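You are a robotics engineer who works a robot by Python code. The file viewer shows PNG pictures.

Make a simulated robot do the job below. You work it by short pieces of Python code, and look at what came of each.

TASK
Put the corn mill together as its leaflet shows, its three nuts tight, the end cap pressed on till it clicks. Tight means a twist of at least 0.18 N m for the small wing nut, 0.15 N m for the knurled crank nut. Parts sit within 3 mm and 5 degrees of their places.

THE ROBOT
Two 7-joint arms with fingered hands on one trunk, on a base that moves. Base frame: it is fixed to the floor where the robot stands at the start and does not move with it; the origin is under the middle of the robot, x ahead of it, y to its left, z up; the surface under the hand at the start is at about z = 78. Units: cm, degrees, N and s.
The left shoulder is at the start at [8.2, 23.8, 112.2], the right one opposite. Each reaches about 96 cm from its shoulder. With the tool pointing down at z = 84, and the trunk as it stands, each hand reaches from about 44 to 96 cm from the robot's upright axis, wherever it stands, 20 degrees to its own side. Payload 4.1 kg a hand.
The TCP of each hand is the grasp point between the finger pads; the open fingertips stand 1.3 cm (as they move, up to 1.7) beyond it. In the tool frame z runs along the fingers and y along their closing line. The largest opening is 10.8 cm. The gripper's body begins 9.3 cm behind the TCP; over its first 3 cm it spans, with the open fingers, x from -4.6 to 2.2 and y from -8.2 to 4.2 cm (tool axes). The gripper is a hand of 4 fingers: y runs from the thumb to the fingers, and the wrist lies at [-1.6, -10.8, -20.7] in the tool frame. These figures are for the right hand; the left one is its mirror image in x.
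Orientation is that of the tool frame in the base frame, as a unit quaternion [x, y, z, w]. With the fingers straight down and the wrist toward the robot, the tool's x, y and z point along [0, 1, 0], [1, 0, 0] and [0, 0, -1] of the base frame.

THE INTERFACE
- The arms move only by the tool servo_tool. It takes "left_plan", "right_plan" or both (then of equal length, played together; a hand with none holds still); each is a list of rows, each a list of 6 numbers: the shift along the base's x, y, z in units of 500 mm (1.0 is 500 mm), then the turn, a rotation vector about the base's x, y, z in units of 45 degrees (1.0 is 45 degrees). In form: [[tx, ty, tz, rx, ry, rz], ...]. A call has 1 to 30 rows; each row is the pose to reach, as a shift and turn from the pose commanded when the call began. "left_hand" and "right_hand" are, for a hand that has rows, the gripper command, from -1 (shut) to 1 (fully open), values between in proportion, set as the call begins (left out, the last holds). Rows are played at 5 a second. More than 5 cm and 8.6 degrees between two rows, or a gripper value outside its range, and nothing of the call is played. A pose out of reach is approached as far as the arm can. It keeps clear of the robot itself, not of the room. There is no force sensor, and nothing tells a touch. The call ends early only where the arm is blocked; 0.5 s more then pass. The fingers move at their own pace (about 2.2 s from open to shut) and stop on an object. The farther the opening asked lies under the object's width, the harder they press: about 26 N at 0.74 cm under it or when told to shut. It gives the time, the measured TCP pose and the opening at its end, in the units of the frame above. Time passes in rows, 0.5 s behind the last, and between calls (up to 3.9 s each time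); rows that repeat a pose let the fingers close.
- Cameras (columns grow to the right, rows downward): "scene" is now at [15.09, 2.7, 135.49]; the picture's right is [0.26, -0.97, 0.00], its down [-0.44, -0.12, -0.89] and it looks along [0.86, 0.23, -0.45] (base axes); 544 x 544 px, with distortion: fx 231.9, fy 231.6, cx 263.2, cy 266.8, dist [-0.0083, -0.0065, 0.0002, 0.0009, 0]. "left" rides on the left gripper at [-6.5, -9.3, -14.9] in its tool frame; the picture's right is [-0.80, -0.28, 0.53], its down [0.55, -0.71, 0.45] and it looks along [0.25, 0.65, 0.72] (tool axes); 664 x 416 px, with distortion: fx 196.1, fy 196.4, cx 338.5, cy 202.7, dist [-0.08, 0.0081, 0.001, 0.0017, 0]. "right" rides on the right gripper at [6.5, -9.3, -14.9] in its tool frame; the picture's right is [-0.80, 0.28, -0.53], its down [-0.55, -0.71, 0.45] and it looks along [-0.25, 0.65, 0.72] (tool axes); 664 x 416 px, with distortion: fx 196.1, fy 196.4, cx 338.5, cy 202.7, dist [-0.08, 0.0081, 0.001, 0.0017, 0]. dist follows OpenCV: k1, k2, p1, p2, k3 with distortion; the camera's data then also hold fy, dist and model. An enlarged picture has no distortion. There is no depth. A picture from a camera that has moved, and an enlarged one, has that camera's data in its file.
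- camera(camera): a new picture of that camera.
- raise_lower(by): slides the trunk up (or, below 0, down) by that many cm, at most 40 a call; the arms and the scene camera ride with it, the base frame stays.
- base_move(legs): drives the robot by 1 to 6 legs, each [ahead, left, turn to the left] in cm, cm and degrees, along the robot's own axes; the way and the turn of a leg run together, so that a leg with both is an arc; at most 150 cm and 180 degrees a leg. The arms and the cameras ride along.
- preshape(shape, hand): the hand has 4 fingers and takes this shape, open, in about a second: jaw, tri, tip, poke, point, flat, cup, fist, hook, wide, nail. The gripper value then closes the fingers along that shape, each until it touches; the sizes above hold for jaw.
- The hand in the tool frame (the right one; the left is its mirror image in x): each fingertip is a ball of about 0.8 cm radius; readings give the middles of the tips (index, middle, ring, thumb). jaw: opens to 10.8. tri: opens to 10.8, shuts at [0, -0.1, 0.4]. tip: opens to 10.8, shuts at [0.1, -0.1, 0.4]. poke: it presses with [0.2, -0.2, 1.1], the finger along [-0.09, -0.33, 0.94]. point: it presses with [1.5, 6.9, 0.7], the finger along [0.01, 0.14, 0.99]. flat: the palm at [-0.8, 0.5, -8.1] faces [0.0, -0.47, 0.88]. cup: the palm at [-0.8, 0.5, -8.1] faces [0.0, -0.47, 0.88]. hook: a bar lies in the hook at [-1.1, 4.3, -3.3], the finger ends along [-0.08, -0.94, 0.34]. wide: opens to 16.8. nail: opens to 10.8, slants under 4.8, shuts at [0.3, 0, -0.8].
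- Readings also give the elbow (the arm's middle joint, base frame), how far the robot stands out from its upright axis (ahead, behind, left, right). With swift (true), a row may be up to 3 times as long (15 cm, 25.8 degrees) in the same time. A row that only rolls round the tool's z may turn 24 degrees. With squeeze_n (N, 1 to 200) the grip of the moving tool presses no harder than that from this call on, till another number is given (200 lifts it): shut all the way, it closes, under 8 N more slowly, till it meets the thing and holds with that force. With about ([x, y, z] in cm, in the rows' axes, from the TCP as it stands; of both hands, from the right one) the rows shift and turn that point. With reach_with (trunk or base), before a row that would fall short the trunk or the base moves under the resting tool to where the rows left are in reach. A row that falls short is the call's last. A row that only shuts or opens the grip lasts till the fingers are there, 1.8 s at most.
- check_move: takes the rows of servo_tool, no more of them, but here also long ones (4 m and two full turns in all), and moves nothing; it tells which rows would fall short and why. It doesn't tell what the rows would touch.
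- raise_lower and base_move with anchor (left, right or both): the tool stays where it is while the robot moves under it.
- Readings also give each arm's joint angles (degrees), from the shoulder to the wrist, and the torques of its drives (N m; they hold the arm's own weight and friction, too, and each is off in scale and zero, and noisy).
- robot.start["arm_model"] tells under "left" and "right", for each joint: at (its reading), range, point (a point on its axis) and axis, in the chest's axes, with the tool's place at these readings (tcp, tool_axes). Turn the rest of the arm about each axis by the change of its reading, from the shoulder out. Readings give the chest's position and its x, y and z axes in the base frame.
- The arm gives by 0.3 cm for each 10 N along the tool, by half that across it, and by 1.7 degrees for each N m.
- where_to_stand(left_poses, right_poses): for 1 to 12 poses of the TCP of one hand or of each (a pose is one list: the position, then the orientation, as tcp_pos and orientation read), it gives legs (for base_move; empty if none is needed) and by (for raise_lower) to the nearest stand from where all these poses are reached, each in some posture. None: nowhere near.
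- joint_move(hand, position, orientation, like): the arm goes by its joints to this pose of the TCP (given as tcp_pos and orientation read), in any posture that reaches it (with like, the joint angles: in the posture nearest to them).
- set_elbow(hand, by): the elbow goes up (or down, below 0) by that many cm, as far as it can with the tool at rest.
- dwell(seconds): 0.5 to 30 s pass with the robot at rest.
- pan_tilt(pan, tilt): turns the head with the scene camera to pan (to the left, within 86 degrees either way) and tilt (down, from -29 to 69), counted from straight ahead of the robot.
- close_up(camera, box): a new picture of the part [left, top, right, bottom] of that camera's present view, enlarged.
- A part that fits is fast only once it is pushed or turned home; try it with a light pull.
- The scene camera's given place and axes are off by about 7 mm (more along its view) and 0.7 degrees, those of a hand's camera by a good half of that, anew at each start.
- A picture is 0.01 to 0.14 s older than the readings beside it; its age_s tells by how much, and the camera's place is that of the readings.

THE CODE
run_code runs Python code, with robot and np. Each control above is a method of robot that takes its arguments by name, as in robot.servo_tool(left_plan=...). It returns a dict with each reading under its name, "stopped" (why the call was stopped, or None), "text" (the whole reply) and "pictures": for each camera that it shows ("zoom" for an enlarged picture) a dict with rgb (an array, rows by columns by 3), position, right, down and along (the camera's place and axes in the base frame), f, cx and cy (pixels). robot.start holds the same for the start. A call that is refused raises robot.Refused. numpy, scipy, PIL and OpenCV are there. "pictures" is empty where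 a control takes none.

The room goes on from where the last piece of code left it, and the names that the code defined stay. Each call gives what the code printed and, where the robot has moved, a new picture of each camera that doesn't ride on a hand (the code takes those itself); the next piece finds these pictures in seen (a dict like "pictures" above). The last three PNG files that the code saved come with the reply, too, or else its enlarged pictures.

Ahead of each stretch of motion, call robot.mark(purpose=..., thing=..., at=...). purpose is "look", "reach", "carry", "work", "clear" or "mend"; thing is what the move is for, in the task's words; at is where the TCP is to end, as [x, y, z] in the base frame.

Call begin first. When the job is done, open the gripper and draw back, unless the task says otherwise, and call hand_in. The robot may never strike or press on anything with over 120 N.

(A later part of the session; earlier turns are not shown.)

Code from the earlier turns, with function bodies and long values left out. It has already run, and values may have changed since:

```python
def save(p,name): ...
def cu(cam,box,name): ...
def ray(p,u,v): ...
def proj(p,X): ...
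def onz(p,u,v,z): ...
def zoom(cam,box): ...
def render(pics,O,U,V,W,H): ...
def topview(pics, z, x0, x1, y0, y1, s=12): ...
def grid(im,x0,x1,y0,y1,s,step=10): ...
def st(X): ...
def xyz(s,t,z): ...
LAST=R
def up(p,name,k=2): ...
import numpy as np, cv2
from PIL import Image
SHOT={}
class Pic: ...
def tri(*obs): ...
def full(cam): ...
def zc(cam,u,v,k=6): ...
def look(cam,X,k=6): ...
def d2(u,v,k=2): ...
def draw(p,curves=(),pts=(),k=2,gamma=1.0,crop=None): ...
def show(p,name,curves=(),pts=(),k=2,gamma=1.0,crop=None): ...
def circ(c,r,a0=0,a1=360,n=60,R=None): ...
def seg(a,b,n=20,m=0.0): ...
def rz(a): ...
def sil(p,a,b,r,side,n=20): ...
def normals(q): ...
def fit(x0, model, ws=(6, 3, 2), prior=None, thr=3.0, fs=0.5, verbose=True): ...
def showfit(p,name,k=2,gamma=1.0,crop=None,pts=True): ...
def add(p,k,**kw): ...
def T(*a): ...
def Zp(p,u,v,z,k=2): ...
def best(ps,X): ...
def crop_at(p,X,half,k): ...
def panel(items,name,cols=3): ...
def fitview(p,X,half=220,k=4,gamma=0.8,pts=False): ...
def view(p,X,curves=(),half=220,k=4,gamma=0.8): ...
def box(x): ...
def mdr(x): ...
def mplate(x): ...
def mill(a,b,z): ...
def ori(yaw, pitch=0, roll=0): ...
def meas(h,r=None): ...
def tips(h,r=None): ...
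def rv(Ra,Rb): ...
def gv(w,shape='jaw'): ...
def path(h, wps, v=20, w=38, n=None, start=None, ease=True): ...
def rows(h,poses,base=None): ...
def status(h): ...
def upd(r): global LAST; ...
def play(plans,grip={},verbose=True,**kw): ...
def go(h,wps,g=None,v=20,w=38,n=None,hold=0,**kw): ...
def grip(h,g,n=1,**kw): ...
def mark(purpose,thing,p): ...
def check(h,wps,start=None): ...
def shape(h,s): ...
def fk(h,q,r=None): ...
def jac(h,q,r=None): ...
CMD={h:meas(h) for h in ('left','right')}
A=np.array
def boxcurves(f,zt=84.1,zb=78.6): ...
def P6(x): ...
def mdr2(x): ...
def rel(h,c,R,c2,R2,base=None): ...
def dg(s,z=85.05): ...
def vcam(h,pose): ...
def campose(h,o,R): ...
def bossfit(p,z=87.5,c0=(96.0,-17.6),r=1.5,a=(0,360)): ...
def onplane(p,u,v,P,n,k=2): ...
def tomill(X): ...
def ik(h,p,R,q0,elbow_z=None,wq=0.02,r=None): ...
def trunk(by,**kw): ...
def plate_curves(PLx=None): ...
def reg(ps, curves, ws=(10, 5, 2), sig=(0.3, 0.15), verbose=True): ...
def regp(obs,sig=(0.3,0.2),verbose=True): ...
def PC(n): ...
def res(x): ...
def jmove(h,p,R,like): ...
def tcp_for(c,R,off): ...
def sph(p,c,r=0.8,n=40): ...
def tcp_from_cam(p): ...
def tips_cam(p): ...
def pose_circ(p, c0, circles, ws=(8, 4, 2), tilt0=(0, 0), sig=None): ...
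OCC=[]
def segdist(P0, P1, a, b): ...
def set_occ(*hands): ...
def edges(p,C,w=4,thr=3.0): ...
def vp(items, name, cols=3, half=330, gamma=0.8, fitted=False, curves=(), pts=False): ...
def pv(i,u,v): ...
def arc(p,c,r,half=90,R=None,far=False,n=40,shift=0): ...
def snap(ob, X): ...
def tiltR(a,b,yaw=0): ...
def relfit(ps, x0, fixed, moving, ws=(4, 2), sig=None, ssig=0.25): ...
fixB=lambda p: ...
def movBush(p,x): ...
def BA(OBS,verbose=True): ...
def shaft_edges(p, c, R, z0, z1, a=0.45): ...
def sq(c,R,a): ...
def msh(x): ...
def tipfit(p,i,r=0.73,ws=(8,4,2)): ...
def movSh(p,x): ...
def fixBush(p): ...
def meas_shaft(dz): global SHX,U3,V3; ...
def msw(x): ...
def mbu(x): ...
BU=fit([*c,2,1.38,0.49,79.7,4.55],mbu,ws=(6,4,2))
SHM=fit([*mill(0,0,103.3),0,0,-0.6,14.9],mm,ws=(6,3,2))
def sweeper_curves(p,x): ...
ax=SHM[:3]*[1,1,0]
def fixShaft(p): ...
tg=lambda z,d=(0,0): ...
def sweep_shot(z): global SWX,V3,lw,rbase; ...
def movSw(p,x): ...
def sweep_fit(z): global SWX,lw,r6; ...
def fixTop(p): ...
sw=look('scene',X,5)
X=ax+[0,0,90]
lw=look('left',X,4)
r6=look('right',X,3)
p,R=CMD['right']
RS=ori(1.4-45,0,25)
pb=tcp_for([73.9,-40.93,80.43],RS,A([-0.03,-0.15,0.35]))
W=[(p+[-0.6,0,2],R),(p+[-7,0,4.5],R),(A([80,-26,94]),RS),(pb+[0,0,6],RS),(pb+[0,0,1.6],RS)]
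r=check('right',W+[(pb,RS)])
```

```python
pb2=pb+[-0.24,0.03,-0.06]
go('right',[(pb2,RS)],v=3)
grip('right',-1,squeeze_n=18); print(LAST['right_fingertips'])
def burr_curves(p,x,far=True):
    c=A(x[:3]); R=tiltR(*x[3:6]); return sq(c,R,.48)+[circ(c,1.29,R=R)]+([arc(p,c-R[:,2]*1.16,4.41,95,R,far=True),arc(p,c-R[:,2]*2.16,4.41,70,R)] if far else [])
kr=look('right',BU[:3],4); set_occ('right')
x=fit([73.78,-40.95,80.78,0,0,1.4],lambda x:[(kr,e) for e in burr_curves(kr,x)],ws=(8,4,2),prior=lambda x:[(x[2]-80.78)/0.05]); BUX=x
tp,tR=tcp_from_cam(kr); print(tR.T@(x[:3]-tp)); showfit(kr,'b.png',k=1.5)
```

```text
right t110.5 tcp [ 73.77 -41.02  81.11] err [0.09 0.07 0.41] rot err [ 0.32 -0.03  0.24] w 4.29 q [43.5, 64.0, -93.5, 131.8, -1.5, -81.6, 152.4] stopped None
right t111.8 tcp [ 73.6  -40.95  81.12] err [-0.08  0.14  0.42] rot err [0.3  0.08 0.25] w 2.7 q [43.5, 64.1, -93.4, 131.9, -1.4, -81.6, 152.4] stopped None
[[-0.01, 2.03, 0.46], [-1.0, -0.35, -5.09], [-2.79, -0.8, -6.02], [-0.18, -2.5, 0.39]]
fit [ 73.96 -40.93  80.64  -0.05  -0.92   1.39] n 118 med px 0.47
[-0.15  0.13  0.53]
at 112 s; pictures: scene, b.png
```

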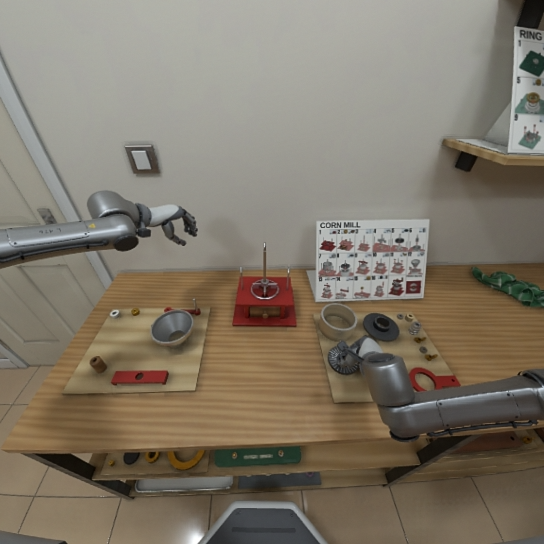

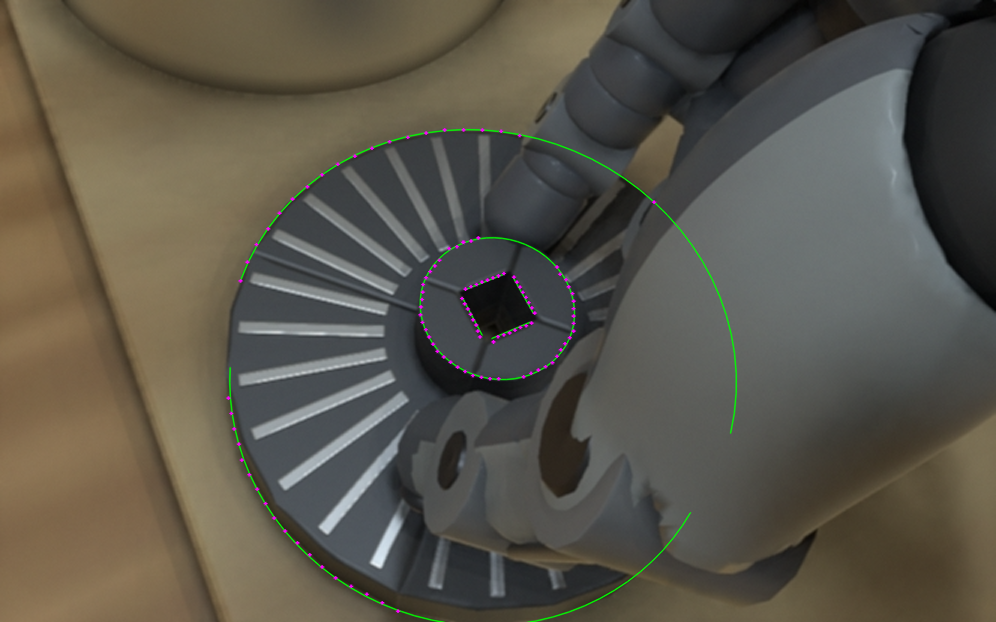

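```python
print(LAST['text'])
X=A([73.9,-40.9,80.5]); s6=look('scene',X); l6=look('left',X)
print(tips('right'))
vp([(s6,X,4),(l6,X,2)],'a.png',curves=[circ(BUX[:3],1.29)])
```

```text
clock: 111.8
left_tcp_pos: [90.68, 43.45, 105.1]
left_orientation: [0.771, 0.607, 0.118, 0.15]
left_width: 2.72
left_shape: wide
left_fingertips: [[-0.89, 2.05, 0.35], [0.84, 2.17, 0.4], [2.82, 2.13, 0.06], [0.04, -2.18, 0.35]]
left_joint angles: [72.9, 69.9, -78.6, 99.9, 66.7, -20.2, 28.4]
left_joint torques: [22.56, 10.18, 10.56, -1.41, -0.99, 0.97, 0.13]
left_elbow: [39.73, 53.69, 125.09]
right_tcp_pos: [83.51, -10.98, 81.12]
right_orientation: [0.808, 0.547, 0.179, -0.124]
right_width: 2.7
right_shape: tip
right_fingertips: [[-0.01, 2.03, 0.46], [-1.0, -0.35, -5.09], [-2.79, -0.8, -6.02], [-0.18, -2.5, 0.39]]
right_joint angles: [43.5, 64.1, -93.4, 131.9, -1.4, -81.6, 152.4]
right_joint torques: [8.39, 11.27, 2.65, 1.44, -0.22, -0.21, 0.14]
right_elbow: [74.1, -48.42, 110.27]
right joints allow a turn about the tool's z of: [60.0, -90.0]
trunk travel left (down, up): [-72.5, 21.5]
robot x, y, heading: [27.87, -8.26, 21.7]
stands out: [83.0, 28.9, 60.8, 62.0]
chest position: [28.02, -7.86, 121.78]
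chest axes: [[0.9301, 0.3674, -0.0028], [-0.3674, 0.9301, -0.0006], [0.0024, 0.0016, 1.0]]
head pan, tilt: [0.1, 38.0]
[[ 75.21 -42.21  80.69]
 [ 71.26 -42.96  85.3 ]
 [ 69.55 -44.11  85.39]
 [ 71.79 -39.23  80.7 ]]
at 112 s; pictures: a.png
```

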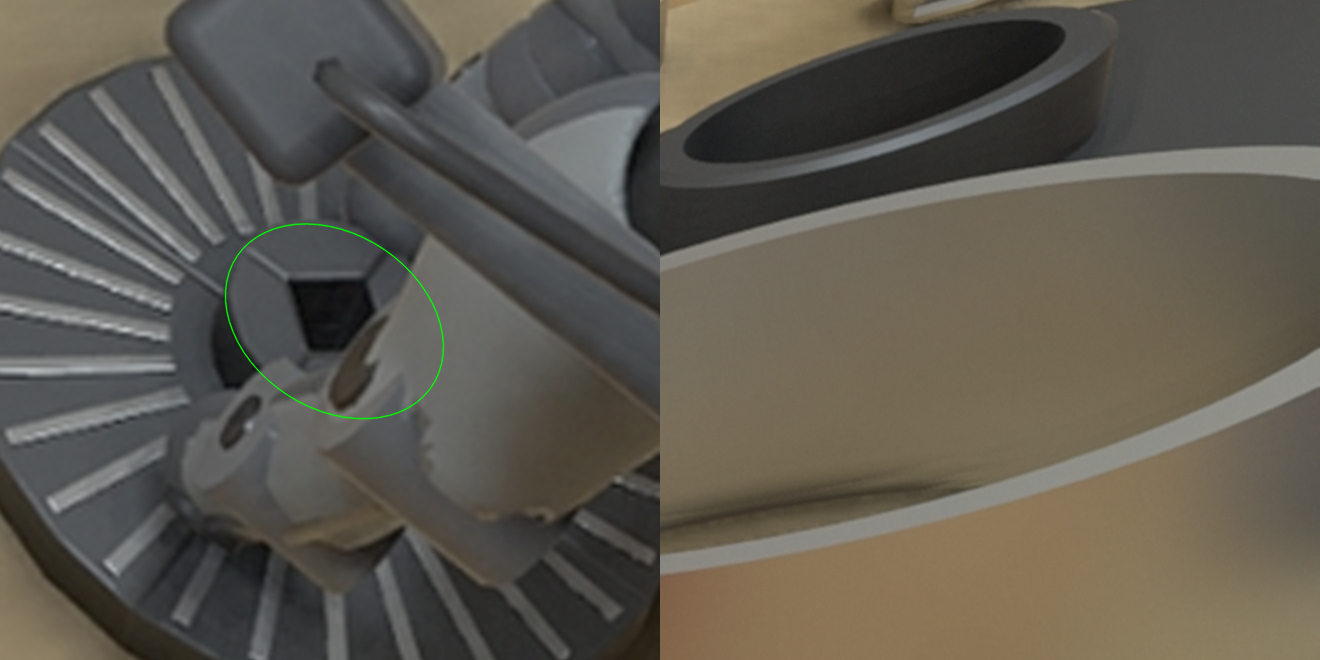

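```python
mark('mend','lower burr',pb2+[0,0,2])
p,R=CMD['right']
go('right',[(p+[0.12,0,2.2],R)],g=gv(4.5),v=6)
shape('right','nail')
grip('right',gv(3.8),squeeze_n=200); print(LAST['right_fingertips'])
kr=look('right',BU[:3]+[0,0,1],4); s6=look('scene',BU[:3])
show(kr,'a.png',[sph(kr,c) for c in tips_cam(kr)[[0,3]]]+[circ(BU[:3],1.29)],gamma=0.7)
```

```text
right t112.9 tcp [ 73.8  -41.04  82.96] err [-0.    0.05  0.06] rot err [-0.01 -0.1   0.18] w 4.61 q [45.1, 65.1, -93.2, 134.2, 0.1, -83.2, 151.9] stopped None
right nail 10.0 [[0.02, 6.12, 0.36], [-1.0, -0.35, -5.09], [-2.79, -0.8, -6.02], [-0.65, -5.99, 0.24]]
right t115.9 tcp [ 73.78 -41.05  82.96] err [-0.03  0.04  0.06] rot err [-0.01 -0.1   0.18] w 3.92 q [45.1, 65.1, -93.2, 134.2, 0.1, -83.2, 151.9] stopped None
[[0.07, 2.74, -0.81], [-1.0, -0.35, -5.09], [-2.79, -0.8, -6.02], [-0.07, -2.77, -0.86]]
at 116 s; pictures: scene, a.png
```

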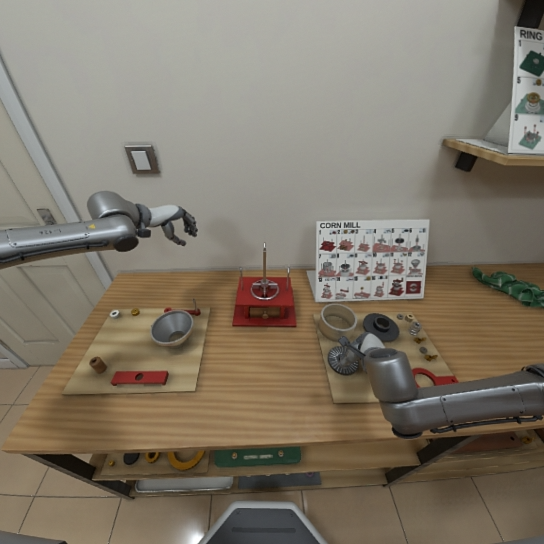

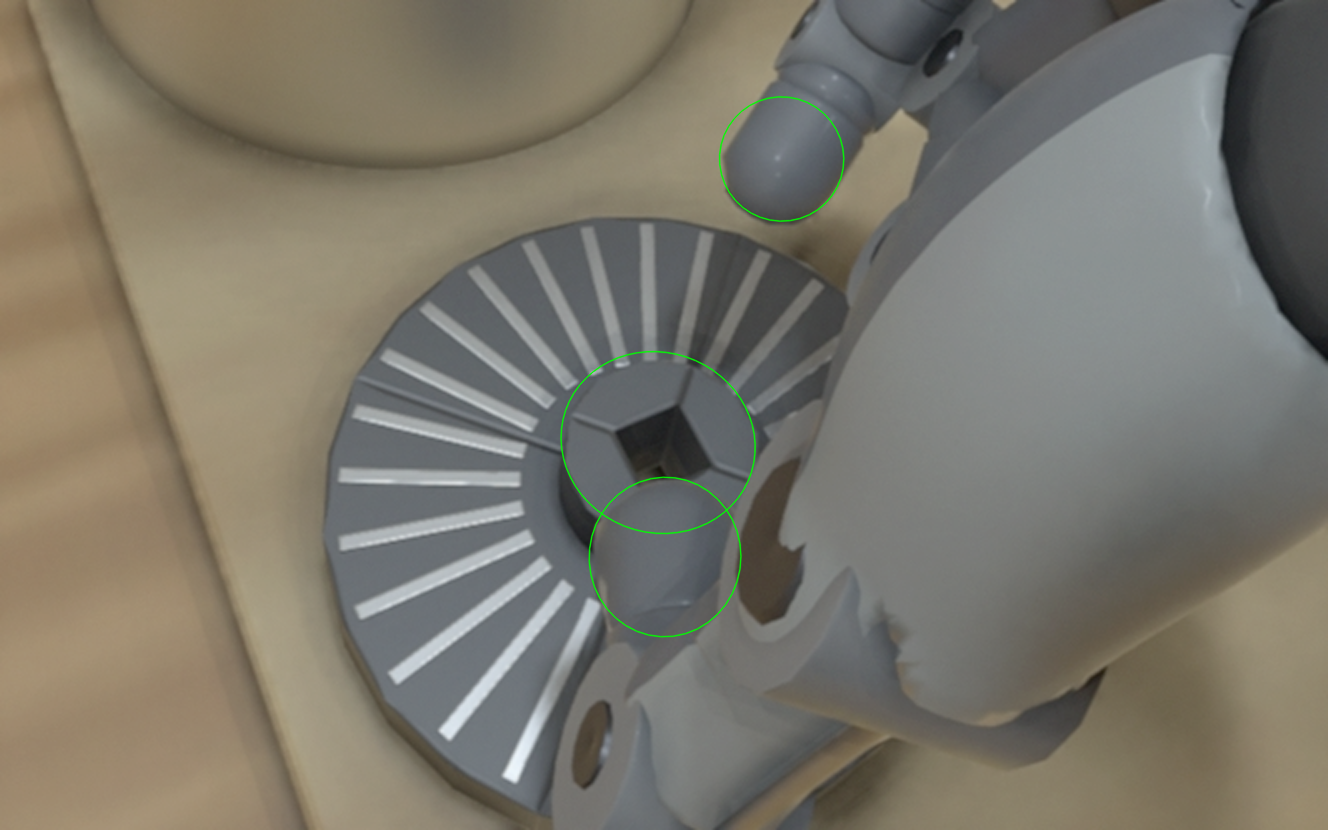

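```python
tp=tips('right'); l6=look('left',tp[0]); l7=look('left',tp[3])
vp([(s6,tp[3],5),(l6,tp[0],2)],'a.png',curves=[sph(s6,tp[3])],gamma=0.6)
print(full('left').proj(tp))
lf_=look('scene',tips('left')[0]); show(lf_,'b.png',[sph(lf_,c) for c in tips('left')[[0,3]]],k=3,crop=[400,450,1200,1200],gamma=0.7)
```

```text
[[ 801.47   68.75]
 [1338.09 -121.4 ]
 [1852.95 -296.36]
 [1189.45    0.86]]
at 116 s; pictures: a.png, b.png
```

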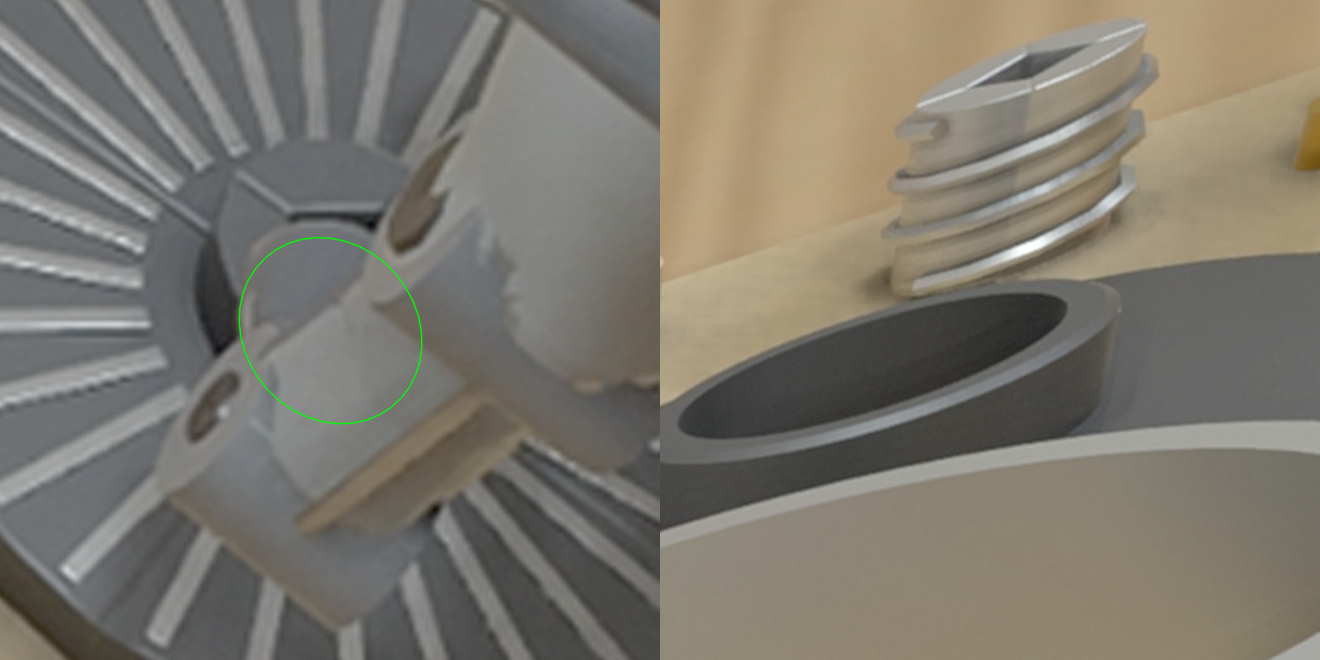

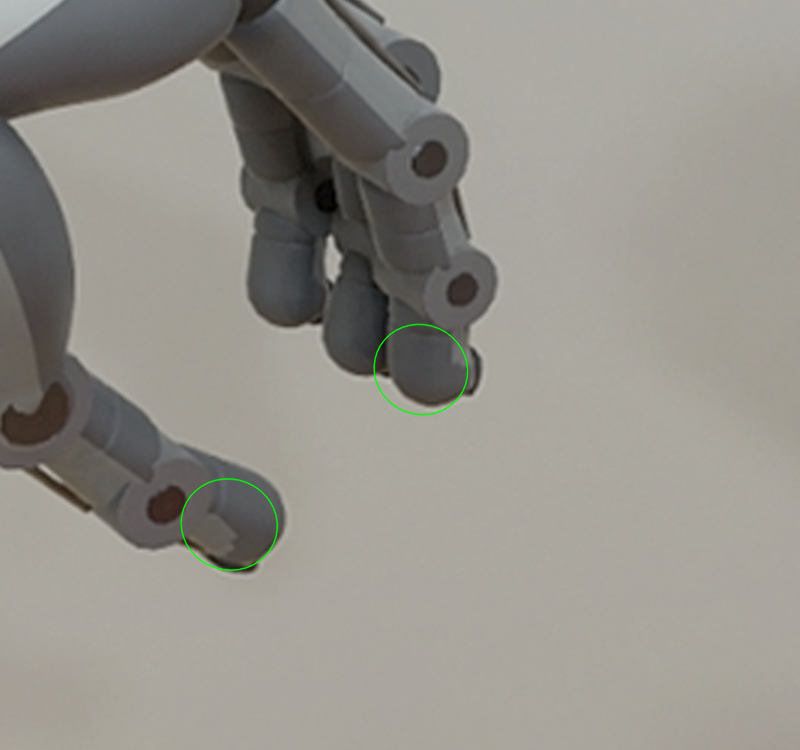

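```python
set_occ('right')
y=fit([73.9,-40.95],lambda x:[(kr,e) for e in burr_curves(kr,[*x,80.72,0,0,1.4])],ws=(8,4,2)); tp,tR=tcp_from_cam(kr); print(y,tp)
NP=A([0.05,-0.02,-0.83])
pn=tcp_for([73.85,-40.95,80.45],RS,NP); print(pn)
mark('reach','lower burr',pn)
go('right',[(pn+[0,0,1.3],RS),(pn,RS)],v=2.5)
print(LAST['right_fingertips'],tips('right'))
kr=look('right',BU[:3],4); print(tcp_from_cam(kr)[0])
x=fit([73.85,-40.95,80.75,0,0,1.4],lambda x:[(kr,e) for e in burr_curves(kr,x)],ws=(8,4,2),prior=lambda x:[(x[2]-80.75)/0.1])
show(kr,'a.png',[sph(kr,c) for c in tips_cam(kr)[[0,3]]]+[C for _,C in fit.model],gamma=0.7,k=1.5); print(tips_cam(kr)[[0,3]])
```

```text
fit [ 73.78 -40.96] n 93 med px 0.45
[ 73.78 -40.96] [ 73.87 -41.07  82.94]
[ 74.08 -40.74  79.68]
right t117.9 tcp [ 74.12 -40.69  79.87] err [0.04 0.05 0.19] rot err [-0.01 -0.1   0.18] w 3.88 q [42.6, 62.2, -93.4, 129.5, -2.4, -81.4, 152.4] stopped None
[[0.07, 2.74, -0.81], [-1.0, -0.35, -5.09], [-2.79, -0.8, -6.02], [-0.13, -2.65, -0.92]] [[ 75.91 -42.78  80.64]
 [ 71.75 -42.67  84.06]
 [ 70.04 -43.82  84.14]
 [ 71.84 -39.24  80.64]]
[ 74.28 -40.59  79.82]
fit [ 73.97 -40.93  80.62  -0.25  -0.54   2.02] n 88 med px 0.44
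[[ 76.08 -42.68  80.59]
 [ 72.   -39.14  80.6 ]]
at 118 s; pictures: scene, a.png
```

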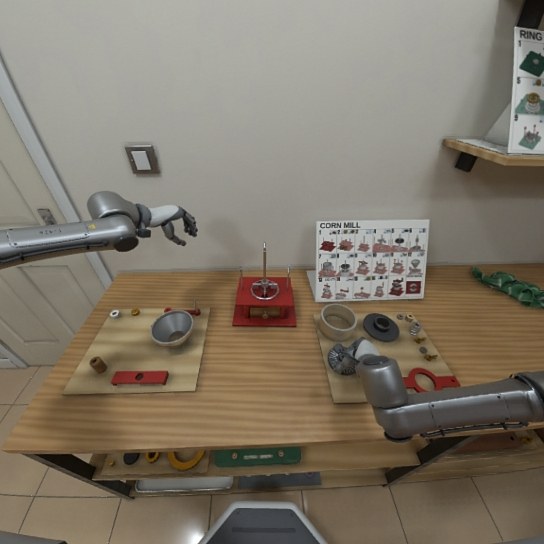

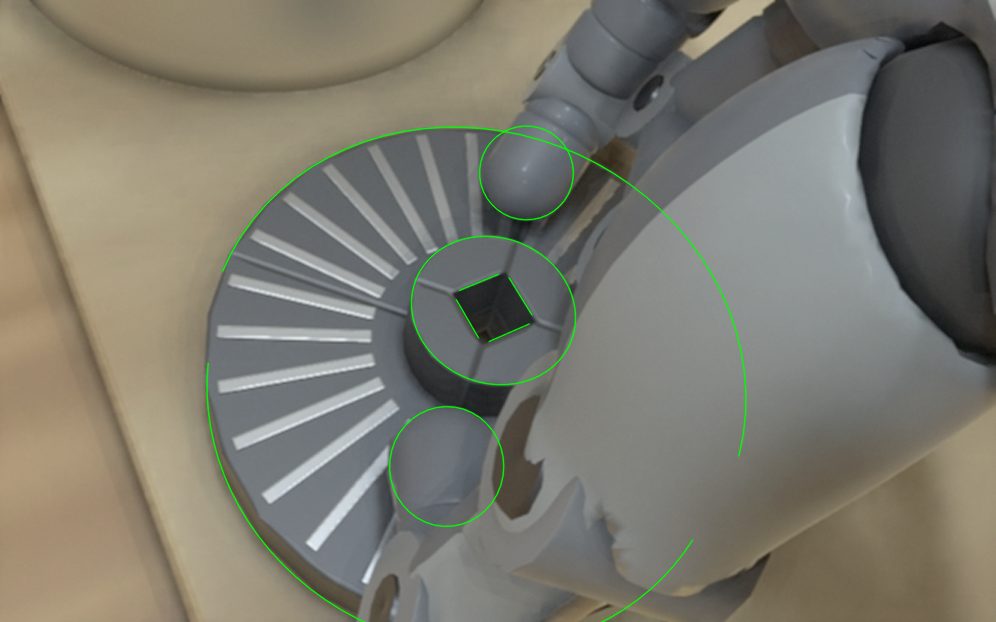

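```python
p,R=CMD['right']; CMDp=p+[-0.06,-0.06,0.08]
play({'right':[(CMDp,R)]*6},{'right':-1},squeeze_n=18); print(LAST['right_fingertips'])
def burr_in_hand(x0=None):
    global kr,BUX
    tp,tR=meas('right'); 
    kr=look('right',tp,4); set_occ('right'); tp,tR=tcp_from_cam(kr)
    c=tp+tR@BOFF[0]; R=tR@BOFF[1]; yaw=np.degrees(np.arctan2(R[1,0],R[0,0])); e=rv(R@rz(-yaw),np.eye(3))
    x=fit([*c,e[0],e[1],yaw],lambda x:[(kr,e) for e in burr_curves(kr,x)],ws=(8,4,2)); BUX=x
    BOFF[0]=tR.T@(x[:3]-tp); BOFF[1]=tR.T@tiltR(*x[3:6]); print('in hand',BOFF[0])
    return draw(kr,[C for _,C in fit.model],k=1.4,gamma=0.7)
tp,tR=tcp_from_cam(kr); BOFF=[tR.T@(x[:3]-tp),tR.T@rz(1.5)]
i1=burr_in_hand()
mark('carry','lower burr',mill(0,0,92))
go('right',[(CMDp+[0,0,1.2],R)],v=2); print(LAST['right_fingertips'])
i2=burr_in_hand(); panel([i1,i2],'a.png')
```

```text
right t119.6 tcp [ 74.04 -40.74  79.81] err [0.03 0.06 0.05] rot err [0.08 0.03 0.21] w 2.24 q [42.4, 62.3, -93.4, 129.5, -2.6, -81.4, 152.4] stopped None
[[0.22, 1.76, -0.8], [-0.94, -0.44, -5.81], [-2.77, -0.7, -6.59], [-0.04, -1.91, -0.84]]
fit [ 73.84 -40.99  80.72  -0.07  -0.38   1.41] n 92 med px 0.37
in hand [ 0.11  0.   -0.95]
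right t121.1 tcp [ 74.02 -40.83  80.92] err [ 0.   -0.03 -0.04] rot err [0.08 0.03 0.21] w 2.01 q [43.7, 63.3, -93.8, 131.1, -1.6, -82.0, 152.5] stopped None
[[0.22, 1.76, -0.8], [-0.97, -0.34, -6.39], [-2.72, -0.45, -7.15], [0.08, -1.8, -0.88]]
fit [ 74.04 -40.99  81.62  -0.38  -0.65  -0.35] n 85 med px 0.35
in hand [ 0.05  0.1  -0.79]
at 121 s; pictures: scene, a.png
```

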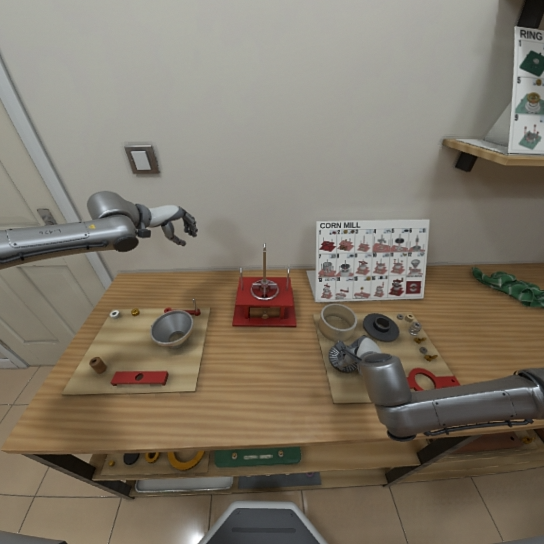

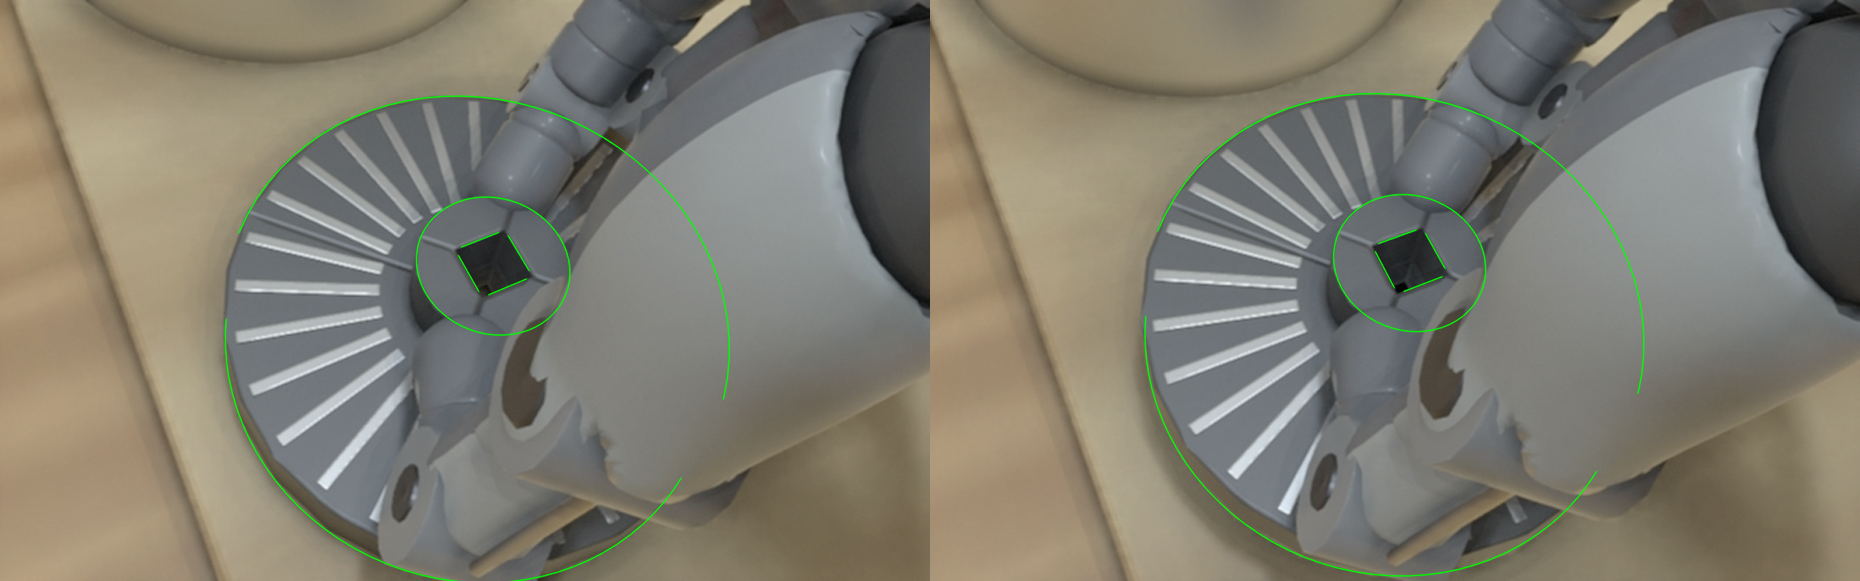

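```python
kr0=kr
upd(robot.dwell(seconds=2)); status('right'); print(LAST['right_fingertips'])
i3=burr_in_hand()
def hole_px(p):
    return cv2.cvtColor(p.rgb,cv2.COLOR_RGB2GRAY)
a=zc('right',365,225,5); 
print(kr0.cx,kr0.cy,kr.cx,kr.cy)
d=np.abs(cv2.warpAffine(kr0.rgb,np.float32([[1,0,kr.cx-kr0.cx],[0,1,kr.cy-kr0.cy]]),(664,415)).astype(int)-kr.rgb).clip(0,60)*4
Image.fromarray(d.astype(np.uint8)).save('a.png')
```

```text
right t123.1 tcp [ 74.02 -40.83  80.91] err [ 0.   -0.02 -0.05] rot err [0.08 0.03 0.21] w 2.02 q [43.7, 63.2, -93.8, 131.1, -1.6, -82.0, 152.5] stopped None
[[0.22, 1.76, -0.8], [-0.97, -0.34, -6.39], [-2.72, -0.45, -7.15], [0.08, -1.8, -0.88]]
fit [ 74.03 -40.98  81.62  -0.38  -0.61  -0.39] n 83 med px 0.31
in hand [ 0.06  0.1  -0.8 ]
328.1 53.0 328.1 53.0
at 123 s; pictures: scene, a.png
```

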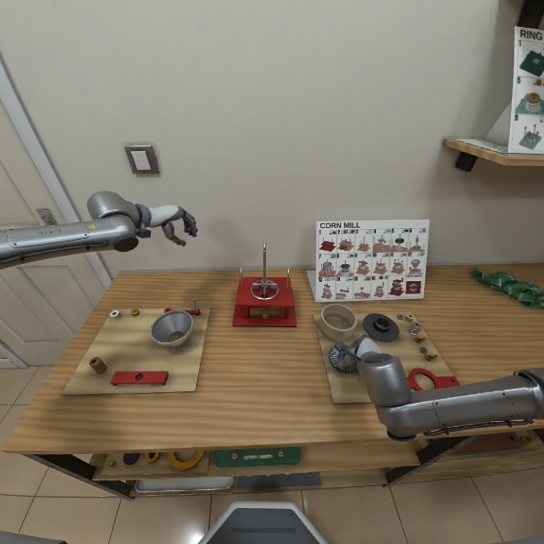

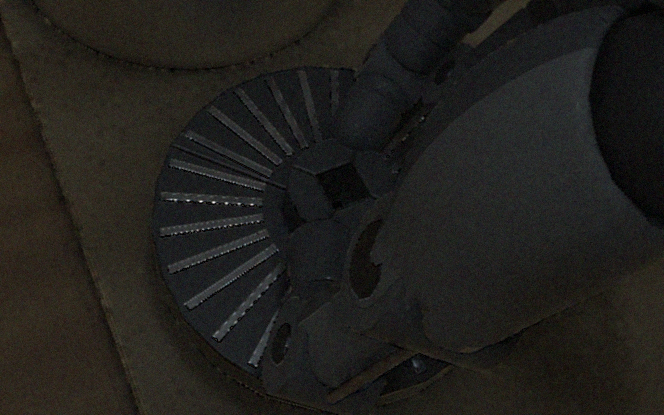

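```python
SHc=A([95.96,-17.71,103.35]); SHR=rz(0.8); ax=SHc*[1,1,0]
def held(h,off):
    # pose of the held part under the commanded tool pose
    p,R=CMD[h]; return p+R@off[0],R@off[1]
def tool_for(off,c,Rp):
    R=Rp@off[1].T; return (A(c,float)-R@off[0],R)
off=(BOFF[0].copy(),BOFF[1].copy()); c,Rc=held('right',off)
tg=lambda c2,yaw=0.8: tool_for(off,c2,rz(yaw))
W=[tg(c+[0,0,5]),tg([77,-31,103]),tg([88,-20.5,110]),tg(ax+[0,0,110.1]),tg(ax+[0,0,108.9])]
r=check('right',W)
if 'every row' in r['text']:
    go('right',W,v=13)
    print(LAST['right_fingertips'])
    i1=burr_in_hand()
    lw=look('left',ax+[0,0,106],4); rbase=look('right',mill(0,0,95),2.5)
    show(lw,'a.png',gamma=0.7); show(rbase,'b.png',k=1.5,gamma=0.8)
```

```text
5 rows: every row is in reach
right fingertips at the last pose, as now bent (base frame): [[97.4, 18.4, 108.9], [94.3, 15.9, 113.5], [93.4, 14.2, 113.5], [94.0, 19.5, 109.0]]
right t128.6 tcp [ 96.07 -17.53 108.17] err [ 0.   -0.1   0.02] rot err [-0.06 -0.03  0.26] w 1.94 q [82.6, 34.0, -71.9, 102.0, 45.1, -94.1, 132.8] stopped None
[[0.21, 1.79, -0.65], [-0.97, -0.34, -6.39], [-2.72, -0.45, -7.15], [0.08, -1.8, -0.88]]
fit [ 96.16 -17.77 108.86  -0.15   0.87   0.6 ] n 95 med px 0.31
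in hand [ 0.09  0.11 -0.71]
at 129 s; pictures: scene, a.png, b.png
```

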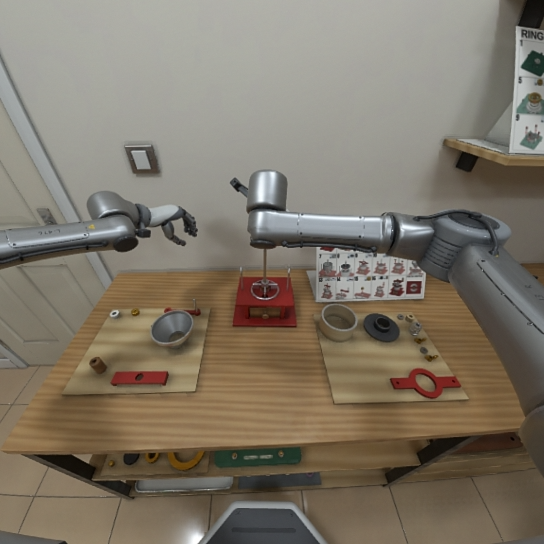

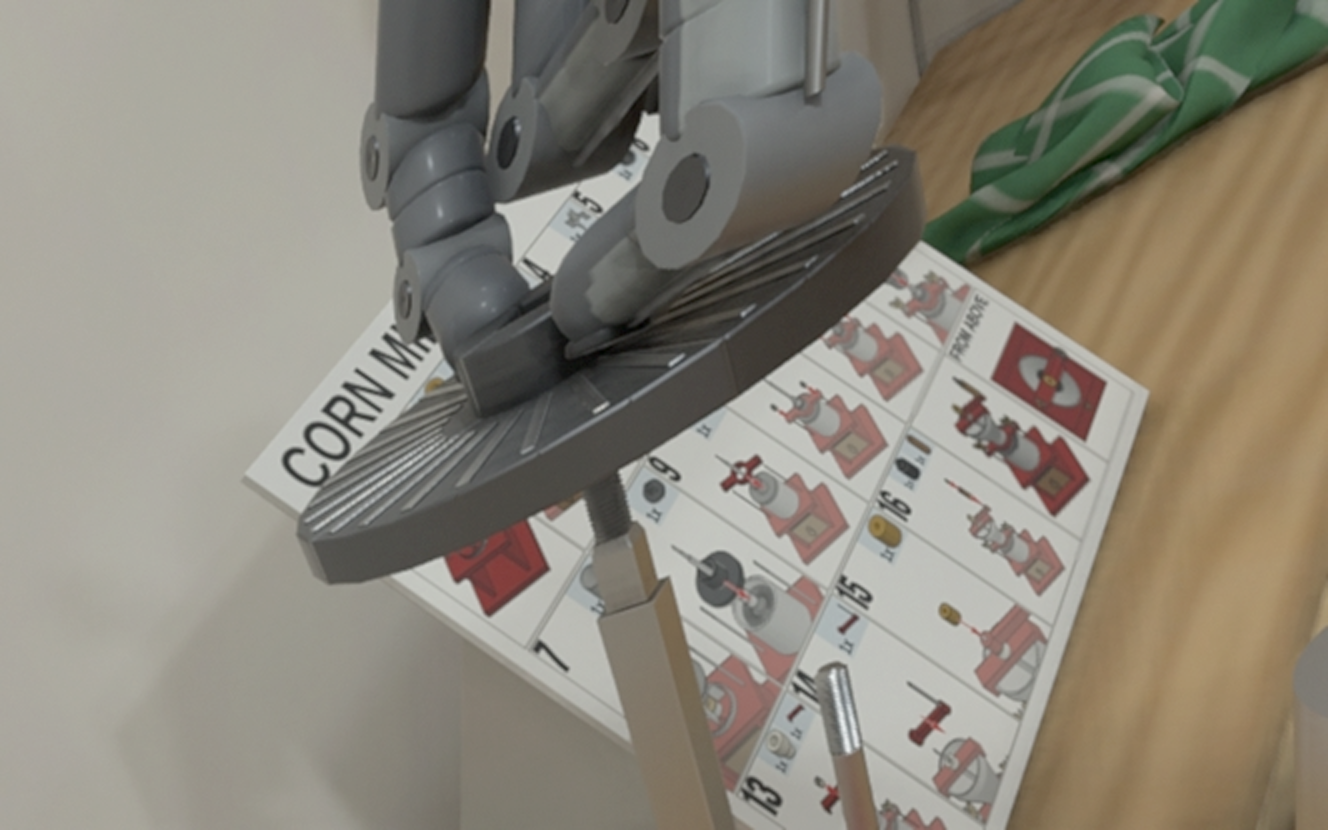

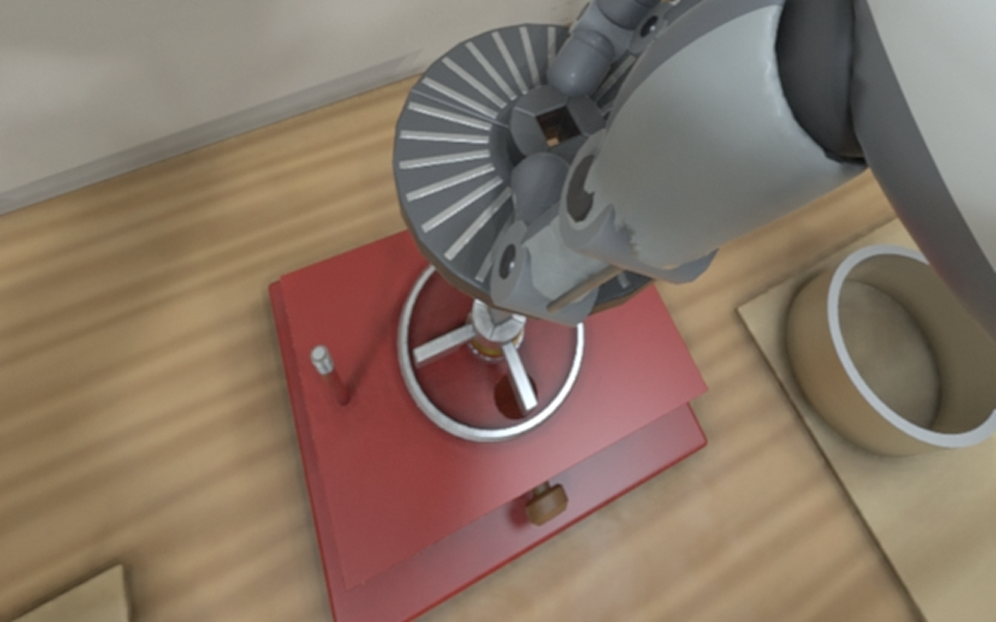

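```python
rb6=look('right',mill(0,0,90.5),6); set_occ('right')
SWT=[95.98,-17.74,90.58,0,0,0.2]
def fixA(p):
    if p is rb6: 
        c=A(SWT[:3]); cs=sweeper_curves(p,SWT); return [arc(p,c,1.29,100)]+cs[8:14]
    if p.cam=='right': return []
    return shaft_edges(p,SHc,SHR,-4,-.2)+[sq(SHc,SHR,.44)[i] for i in (2,3)]
def movB(p,x):
    if p is rb6: return []
    if p.cam=='right': return burr_curves(p,x)
    c=A(x[:3]); R=tiltR(*x[3:6])
    return [arc(p,c-R[:,2]*2.16,4.40,80,R),arc(p,c-R[:,2]*1.16,4.40,28,R,far=True,shift=58,n=15),arc(p,c-R[:,2]*1.2,4.40,70,R)]+[sil(p,c-R[:,2]*1.35,c-R[:,2]*2.0,4.40,s,6) for s in (1,-1)]
for p in (rb6,lw): relfit([p],[0],fixA,lambda p,x:[],ws=(10,5,3,2),sig=[1])
x0=BUX.copy(); x0[:3]+=SHOT[kr.shot][:3]
x=relfit([kr,rb6,lw],x0,fixA,movB,ws=(8,5,3,2),ssig=0.1); BUX=x
R=tiltR(*x[3:6]); print('bottom - tip',x[:3]-R[:,2]*2.16-SHc-[0,0,2.72])
vp([(kr,x[:3],1.5),(rb6,A(SWT[:3]),2),(lw,x[:3]-[0,0,2.5],1.8)],'a.png',fitted=True)
```

```text
fit [ 0.    0.02 -0.04 -0.22] n 91 med px 0.41
fit [ 0.   -0.09  0.12  0.03] n 71 med px 0.14
fit [ 96.19 -17.82 108.56  -0.38   1.18   0.84  -0.07   0.08   0.01   0.03  -0.06  -0.33] n 290 med px 0.41
bottom - tip [ 0.19 -0.13  0.33]
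at 129 s; pictures: a.png
```

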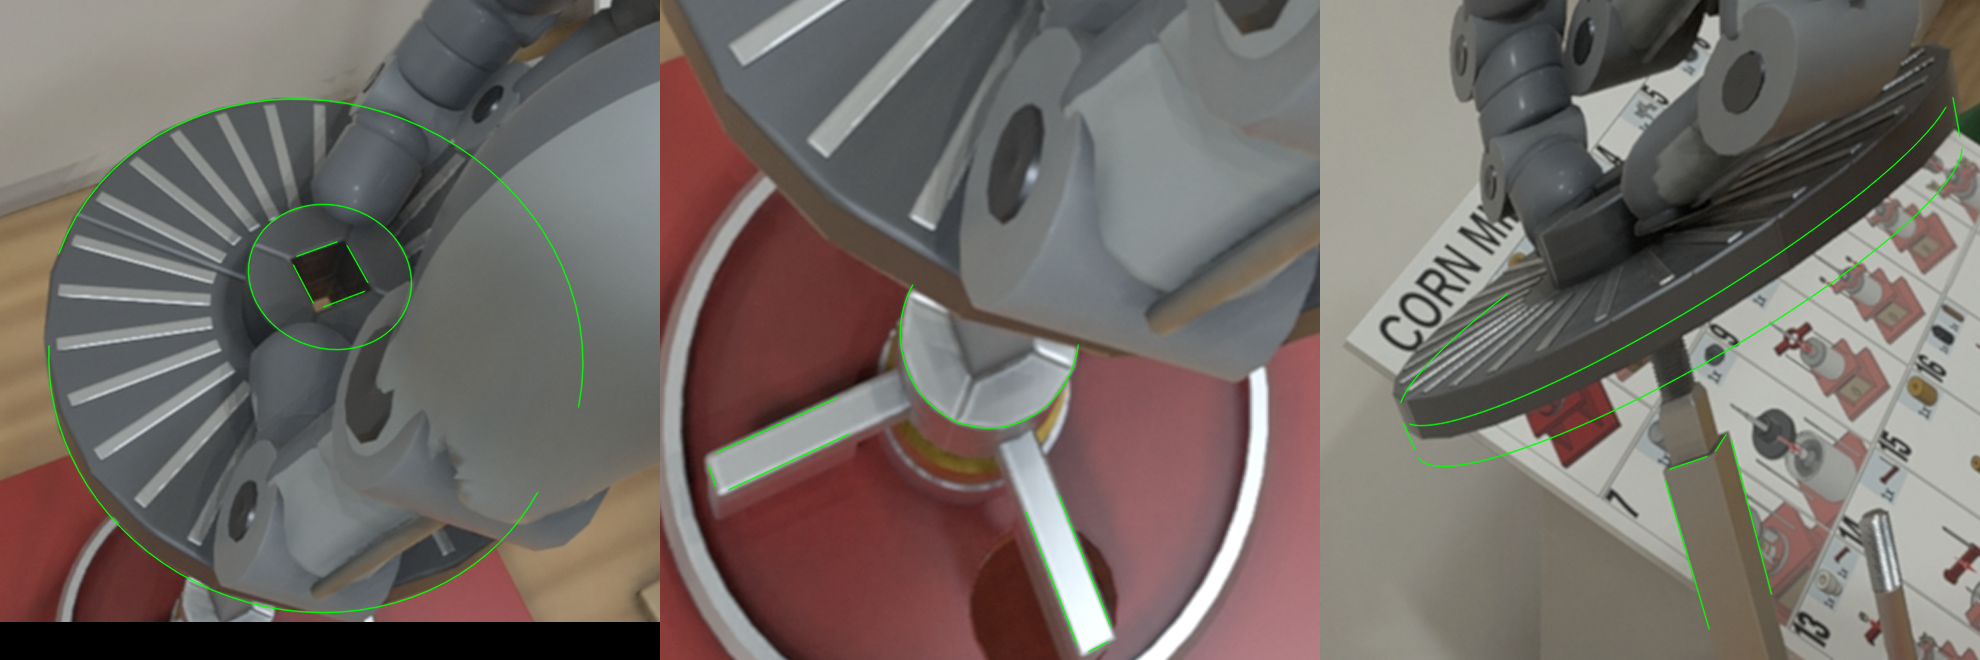

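```python
def burr_curves(p,x,far=True,h1=1.05,h2=1.92):
    c=A(x[:3]); R=tiltR(*x[3:6]); return sq(c,R,.48)+[circ(c,1.29,R=R)]+([arc(p,c-R[:,2]*h1,4.38,95,R,far=True),arc(p,c-R[:,2]*h2,4.38,60,R)] if far else [])
def movB(p,x,h1=None,h2=None):
    h1,h2=(x[6],x[7]) if len(x)>6 else (BH1,BH2)
    if p is rb6: return []
    if p.cam=='right': return burr_curves(p,x,True,h1,h2)
    c=A(x[:3]); R=tiltR(*x[3:6])
    return [arc(p,c-R[:,2]*h2,4.38,80,R),arc(p,c-R[:,2]*h1,4.38,20,R,far=True,shift=58,n=15),arc(p,c-R[:,2]*(h1+.04),4.38,70,R),arc(p,c,1.29,30,R,shift=50,n=12)]+[sil(p,c-R[:,2]*(h1+.2),c-R[:,2]*(h2-.15),4.38,s,6) for s in (1,-1)]+[sil(p,c-R[:,2]*.1,c-R[:,2]*.9,1.29,-1,8)][:0]
for p in (rb6,lw): SHOT.pop(p.shot,None); relfit([p],[0],fixA,lambda p,x:[],ws=(10,5,3,2),sig=[1],ssig=0.08)
x=relfit([kr,rb6,lw],[96.15,-17.8,108.92,-.3,1,.7,1.05,1.92],fixA,movB,ws=(8,5,3,2),ssig=0.08); BUX=x; BH1,BH2=x[6:8]
R=tiltR(*x[3:6]); print('bottom - tip',x[:3]-R[:,2]*BH2-SHc-[0,0,2.72])
vp([(kr,x[:3],1.5),(lw,x[:3]-[0,0,2.5],1.8)],'a.png',fitted=True)
```

```text
fit [ 0.    0.01 -0.04 -0.17] n 91 med px 0.35
fit [ 0.   -0.05  0.02 -0.01] n 71 med px 0.16
fit [ 96.09 -17.72 109.01   0.1    1.11   0.58   1.12   2.    -0.05   0.03  -0.02  -0.01  -0.     0.03] n 361 med px 0.30
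bottom - tip [ 0.09 -0.01  0.95]
at 129 s; pictures: a.png
```

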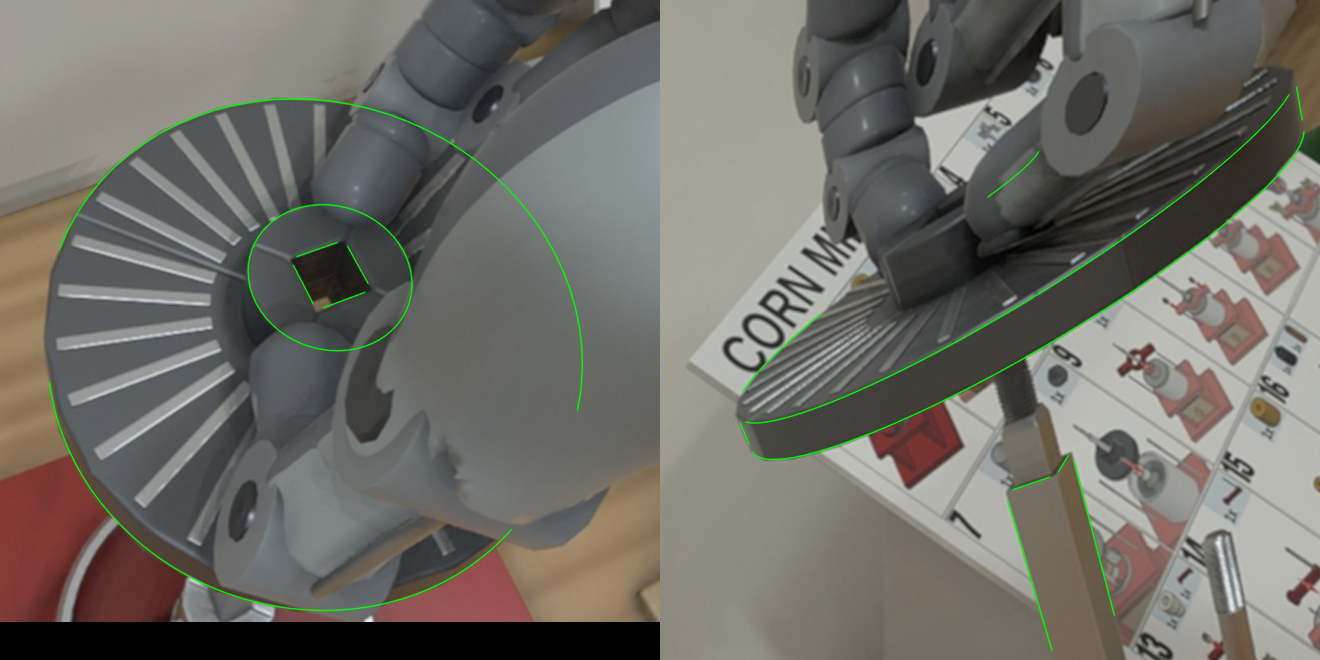

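```python
c=BUX[:3]; Rc=tiltR(*BUX[3:6]); base=CMD['right']
tg=lambda z: rel('right',c,Rc,ax+[0,0,z],rz(0.8),base)
mark('work','lower burr',mill(0,0,92))
go('right',[tg(108.5),tg(106.15)],v=2.4,w=10)
print(LAST['right_fingertips'])
X=ax+[0,0,106.1]; r6=look('right',X,6); kr=look('right',X,4); lw=look('left',X-[0,0,2],4)
vp([(r6,X,3),(lw,X-[0,0,2],1.8)],'a.png',gamma=0.6)
```

```text
right t130.5 tcp [ 96.06 -17.49 105.3 ] err [ 0.1  -0.07  0.01] rot err [-0.02 -0.11 -0.1 ] w 1.85 q [79.9, 33.4, -73.7, 102.6, 40.9, -93.1, 134.4] stopped None
[[0.21, 1.72, -0.75], [-0.97, -0.34, -6.39], [-2.72, -0.45, -7.15], [0.08, -1.8, -0.88]]
at 131 s; pictures: scene, a.png
```

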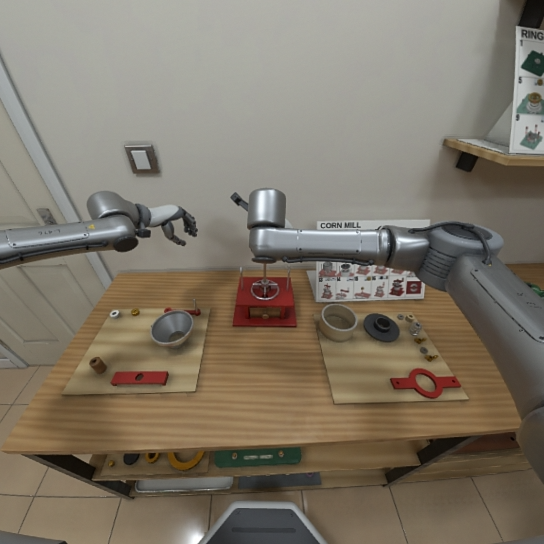

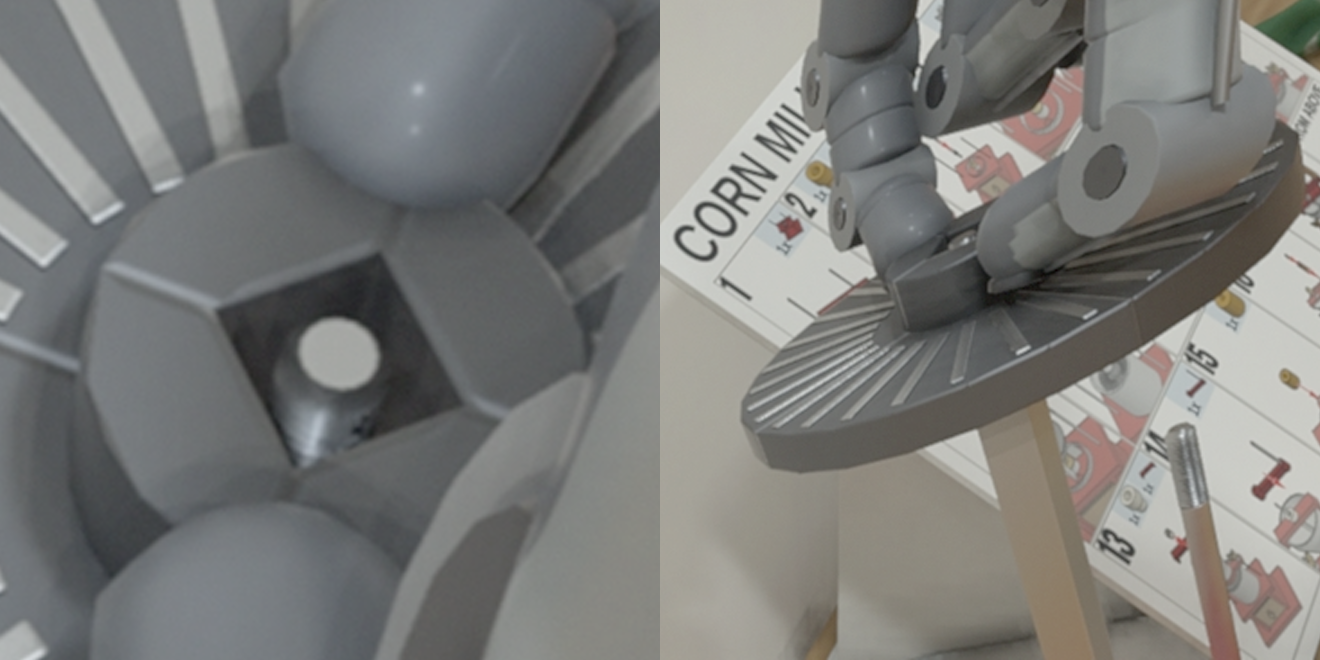

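```python
p,R=CMD['right']
go('right',[(p+[0,0,-1.5],R)],v=1.4)
print(LAST['right_fingertips'])
X=ax+[0,0,104.6]; r6=look('right',X,6); lw=look('left',X-[0,0,2],4)
vp([(r6,X,3),(lw,X-[0,0,2],1.8)],'a.png',gamma=0.6)
```

```text
right t132.4 tcp [ 96.05 -17.4  103.81] err [0.09 0.01 0.02] rot err [-0.02 -0.11 -0.1 ] w 1.84 q [79.5, 33.2, -75.1, 102.2, 40.1, -92.0, 135.3] stopped None
[[0.21, 1.72, -0.75], [-0.97, -0.34, -6.39], [-2.72, -0.45, -7.15], [0.08, -1.8, -0.88]]
at 132 s; pictures: scene, a.png
```

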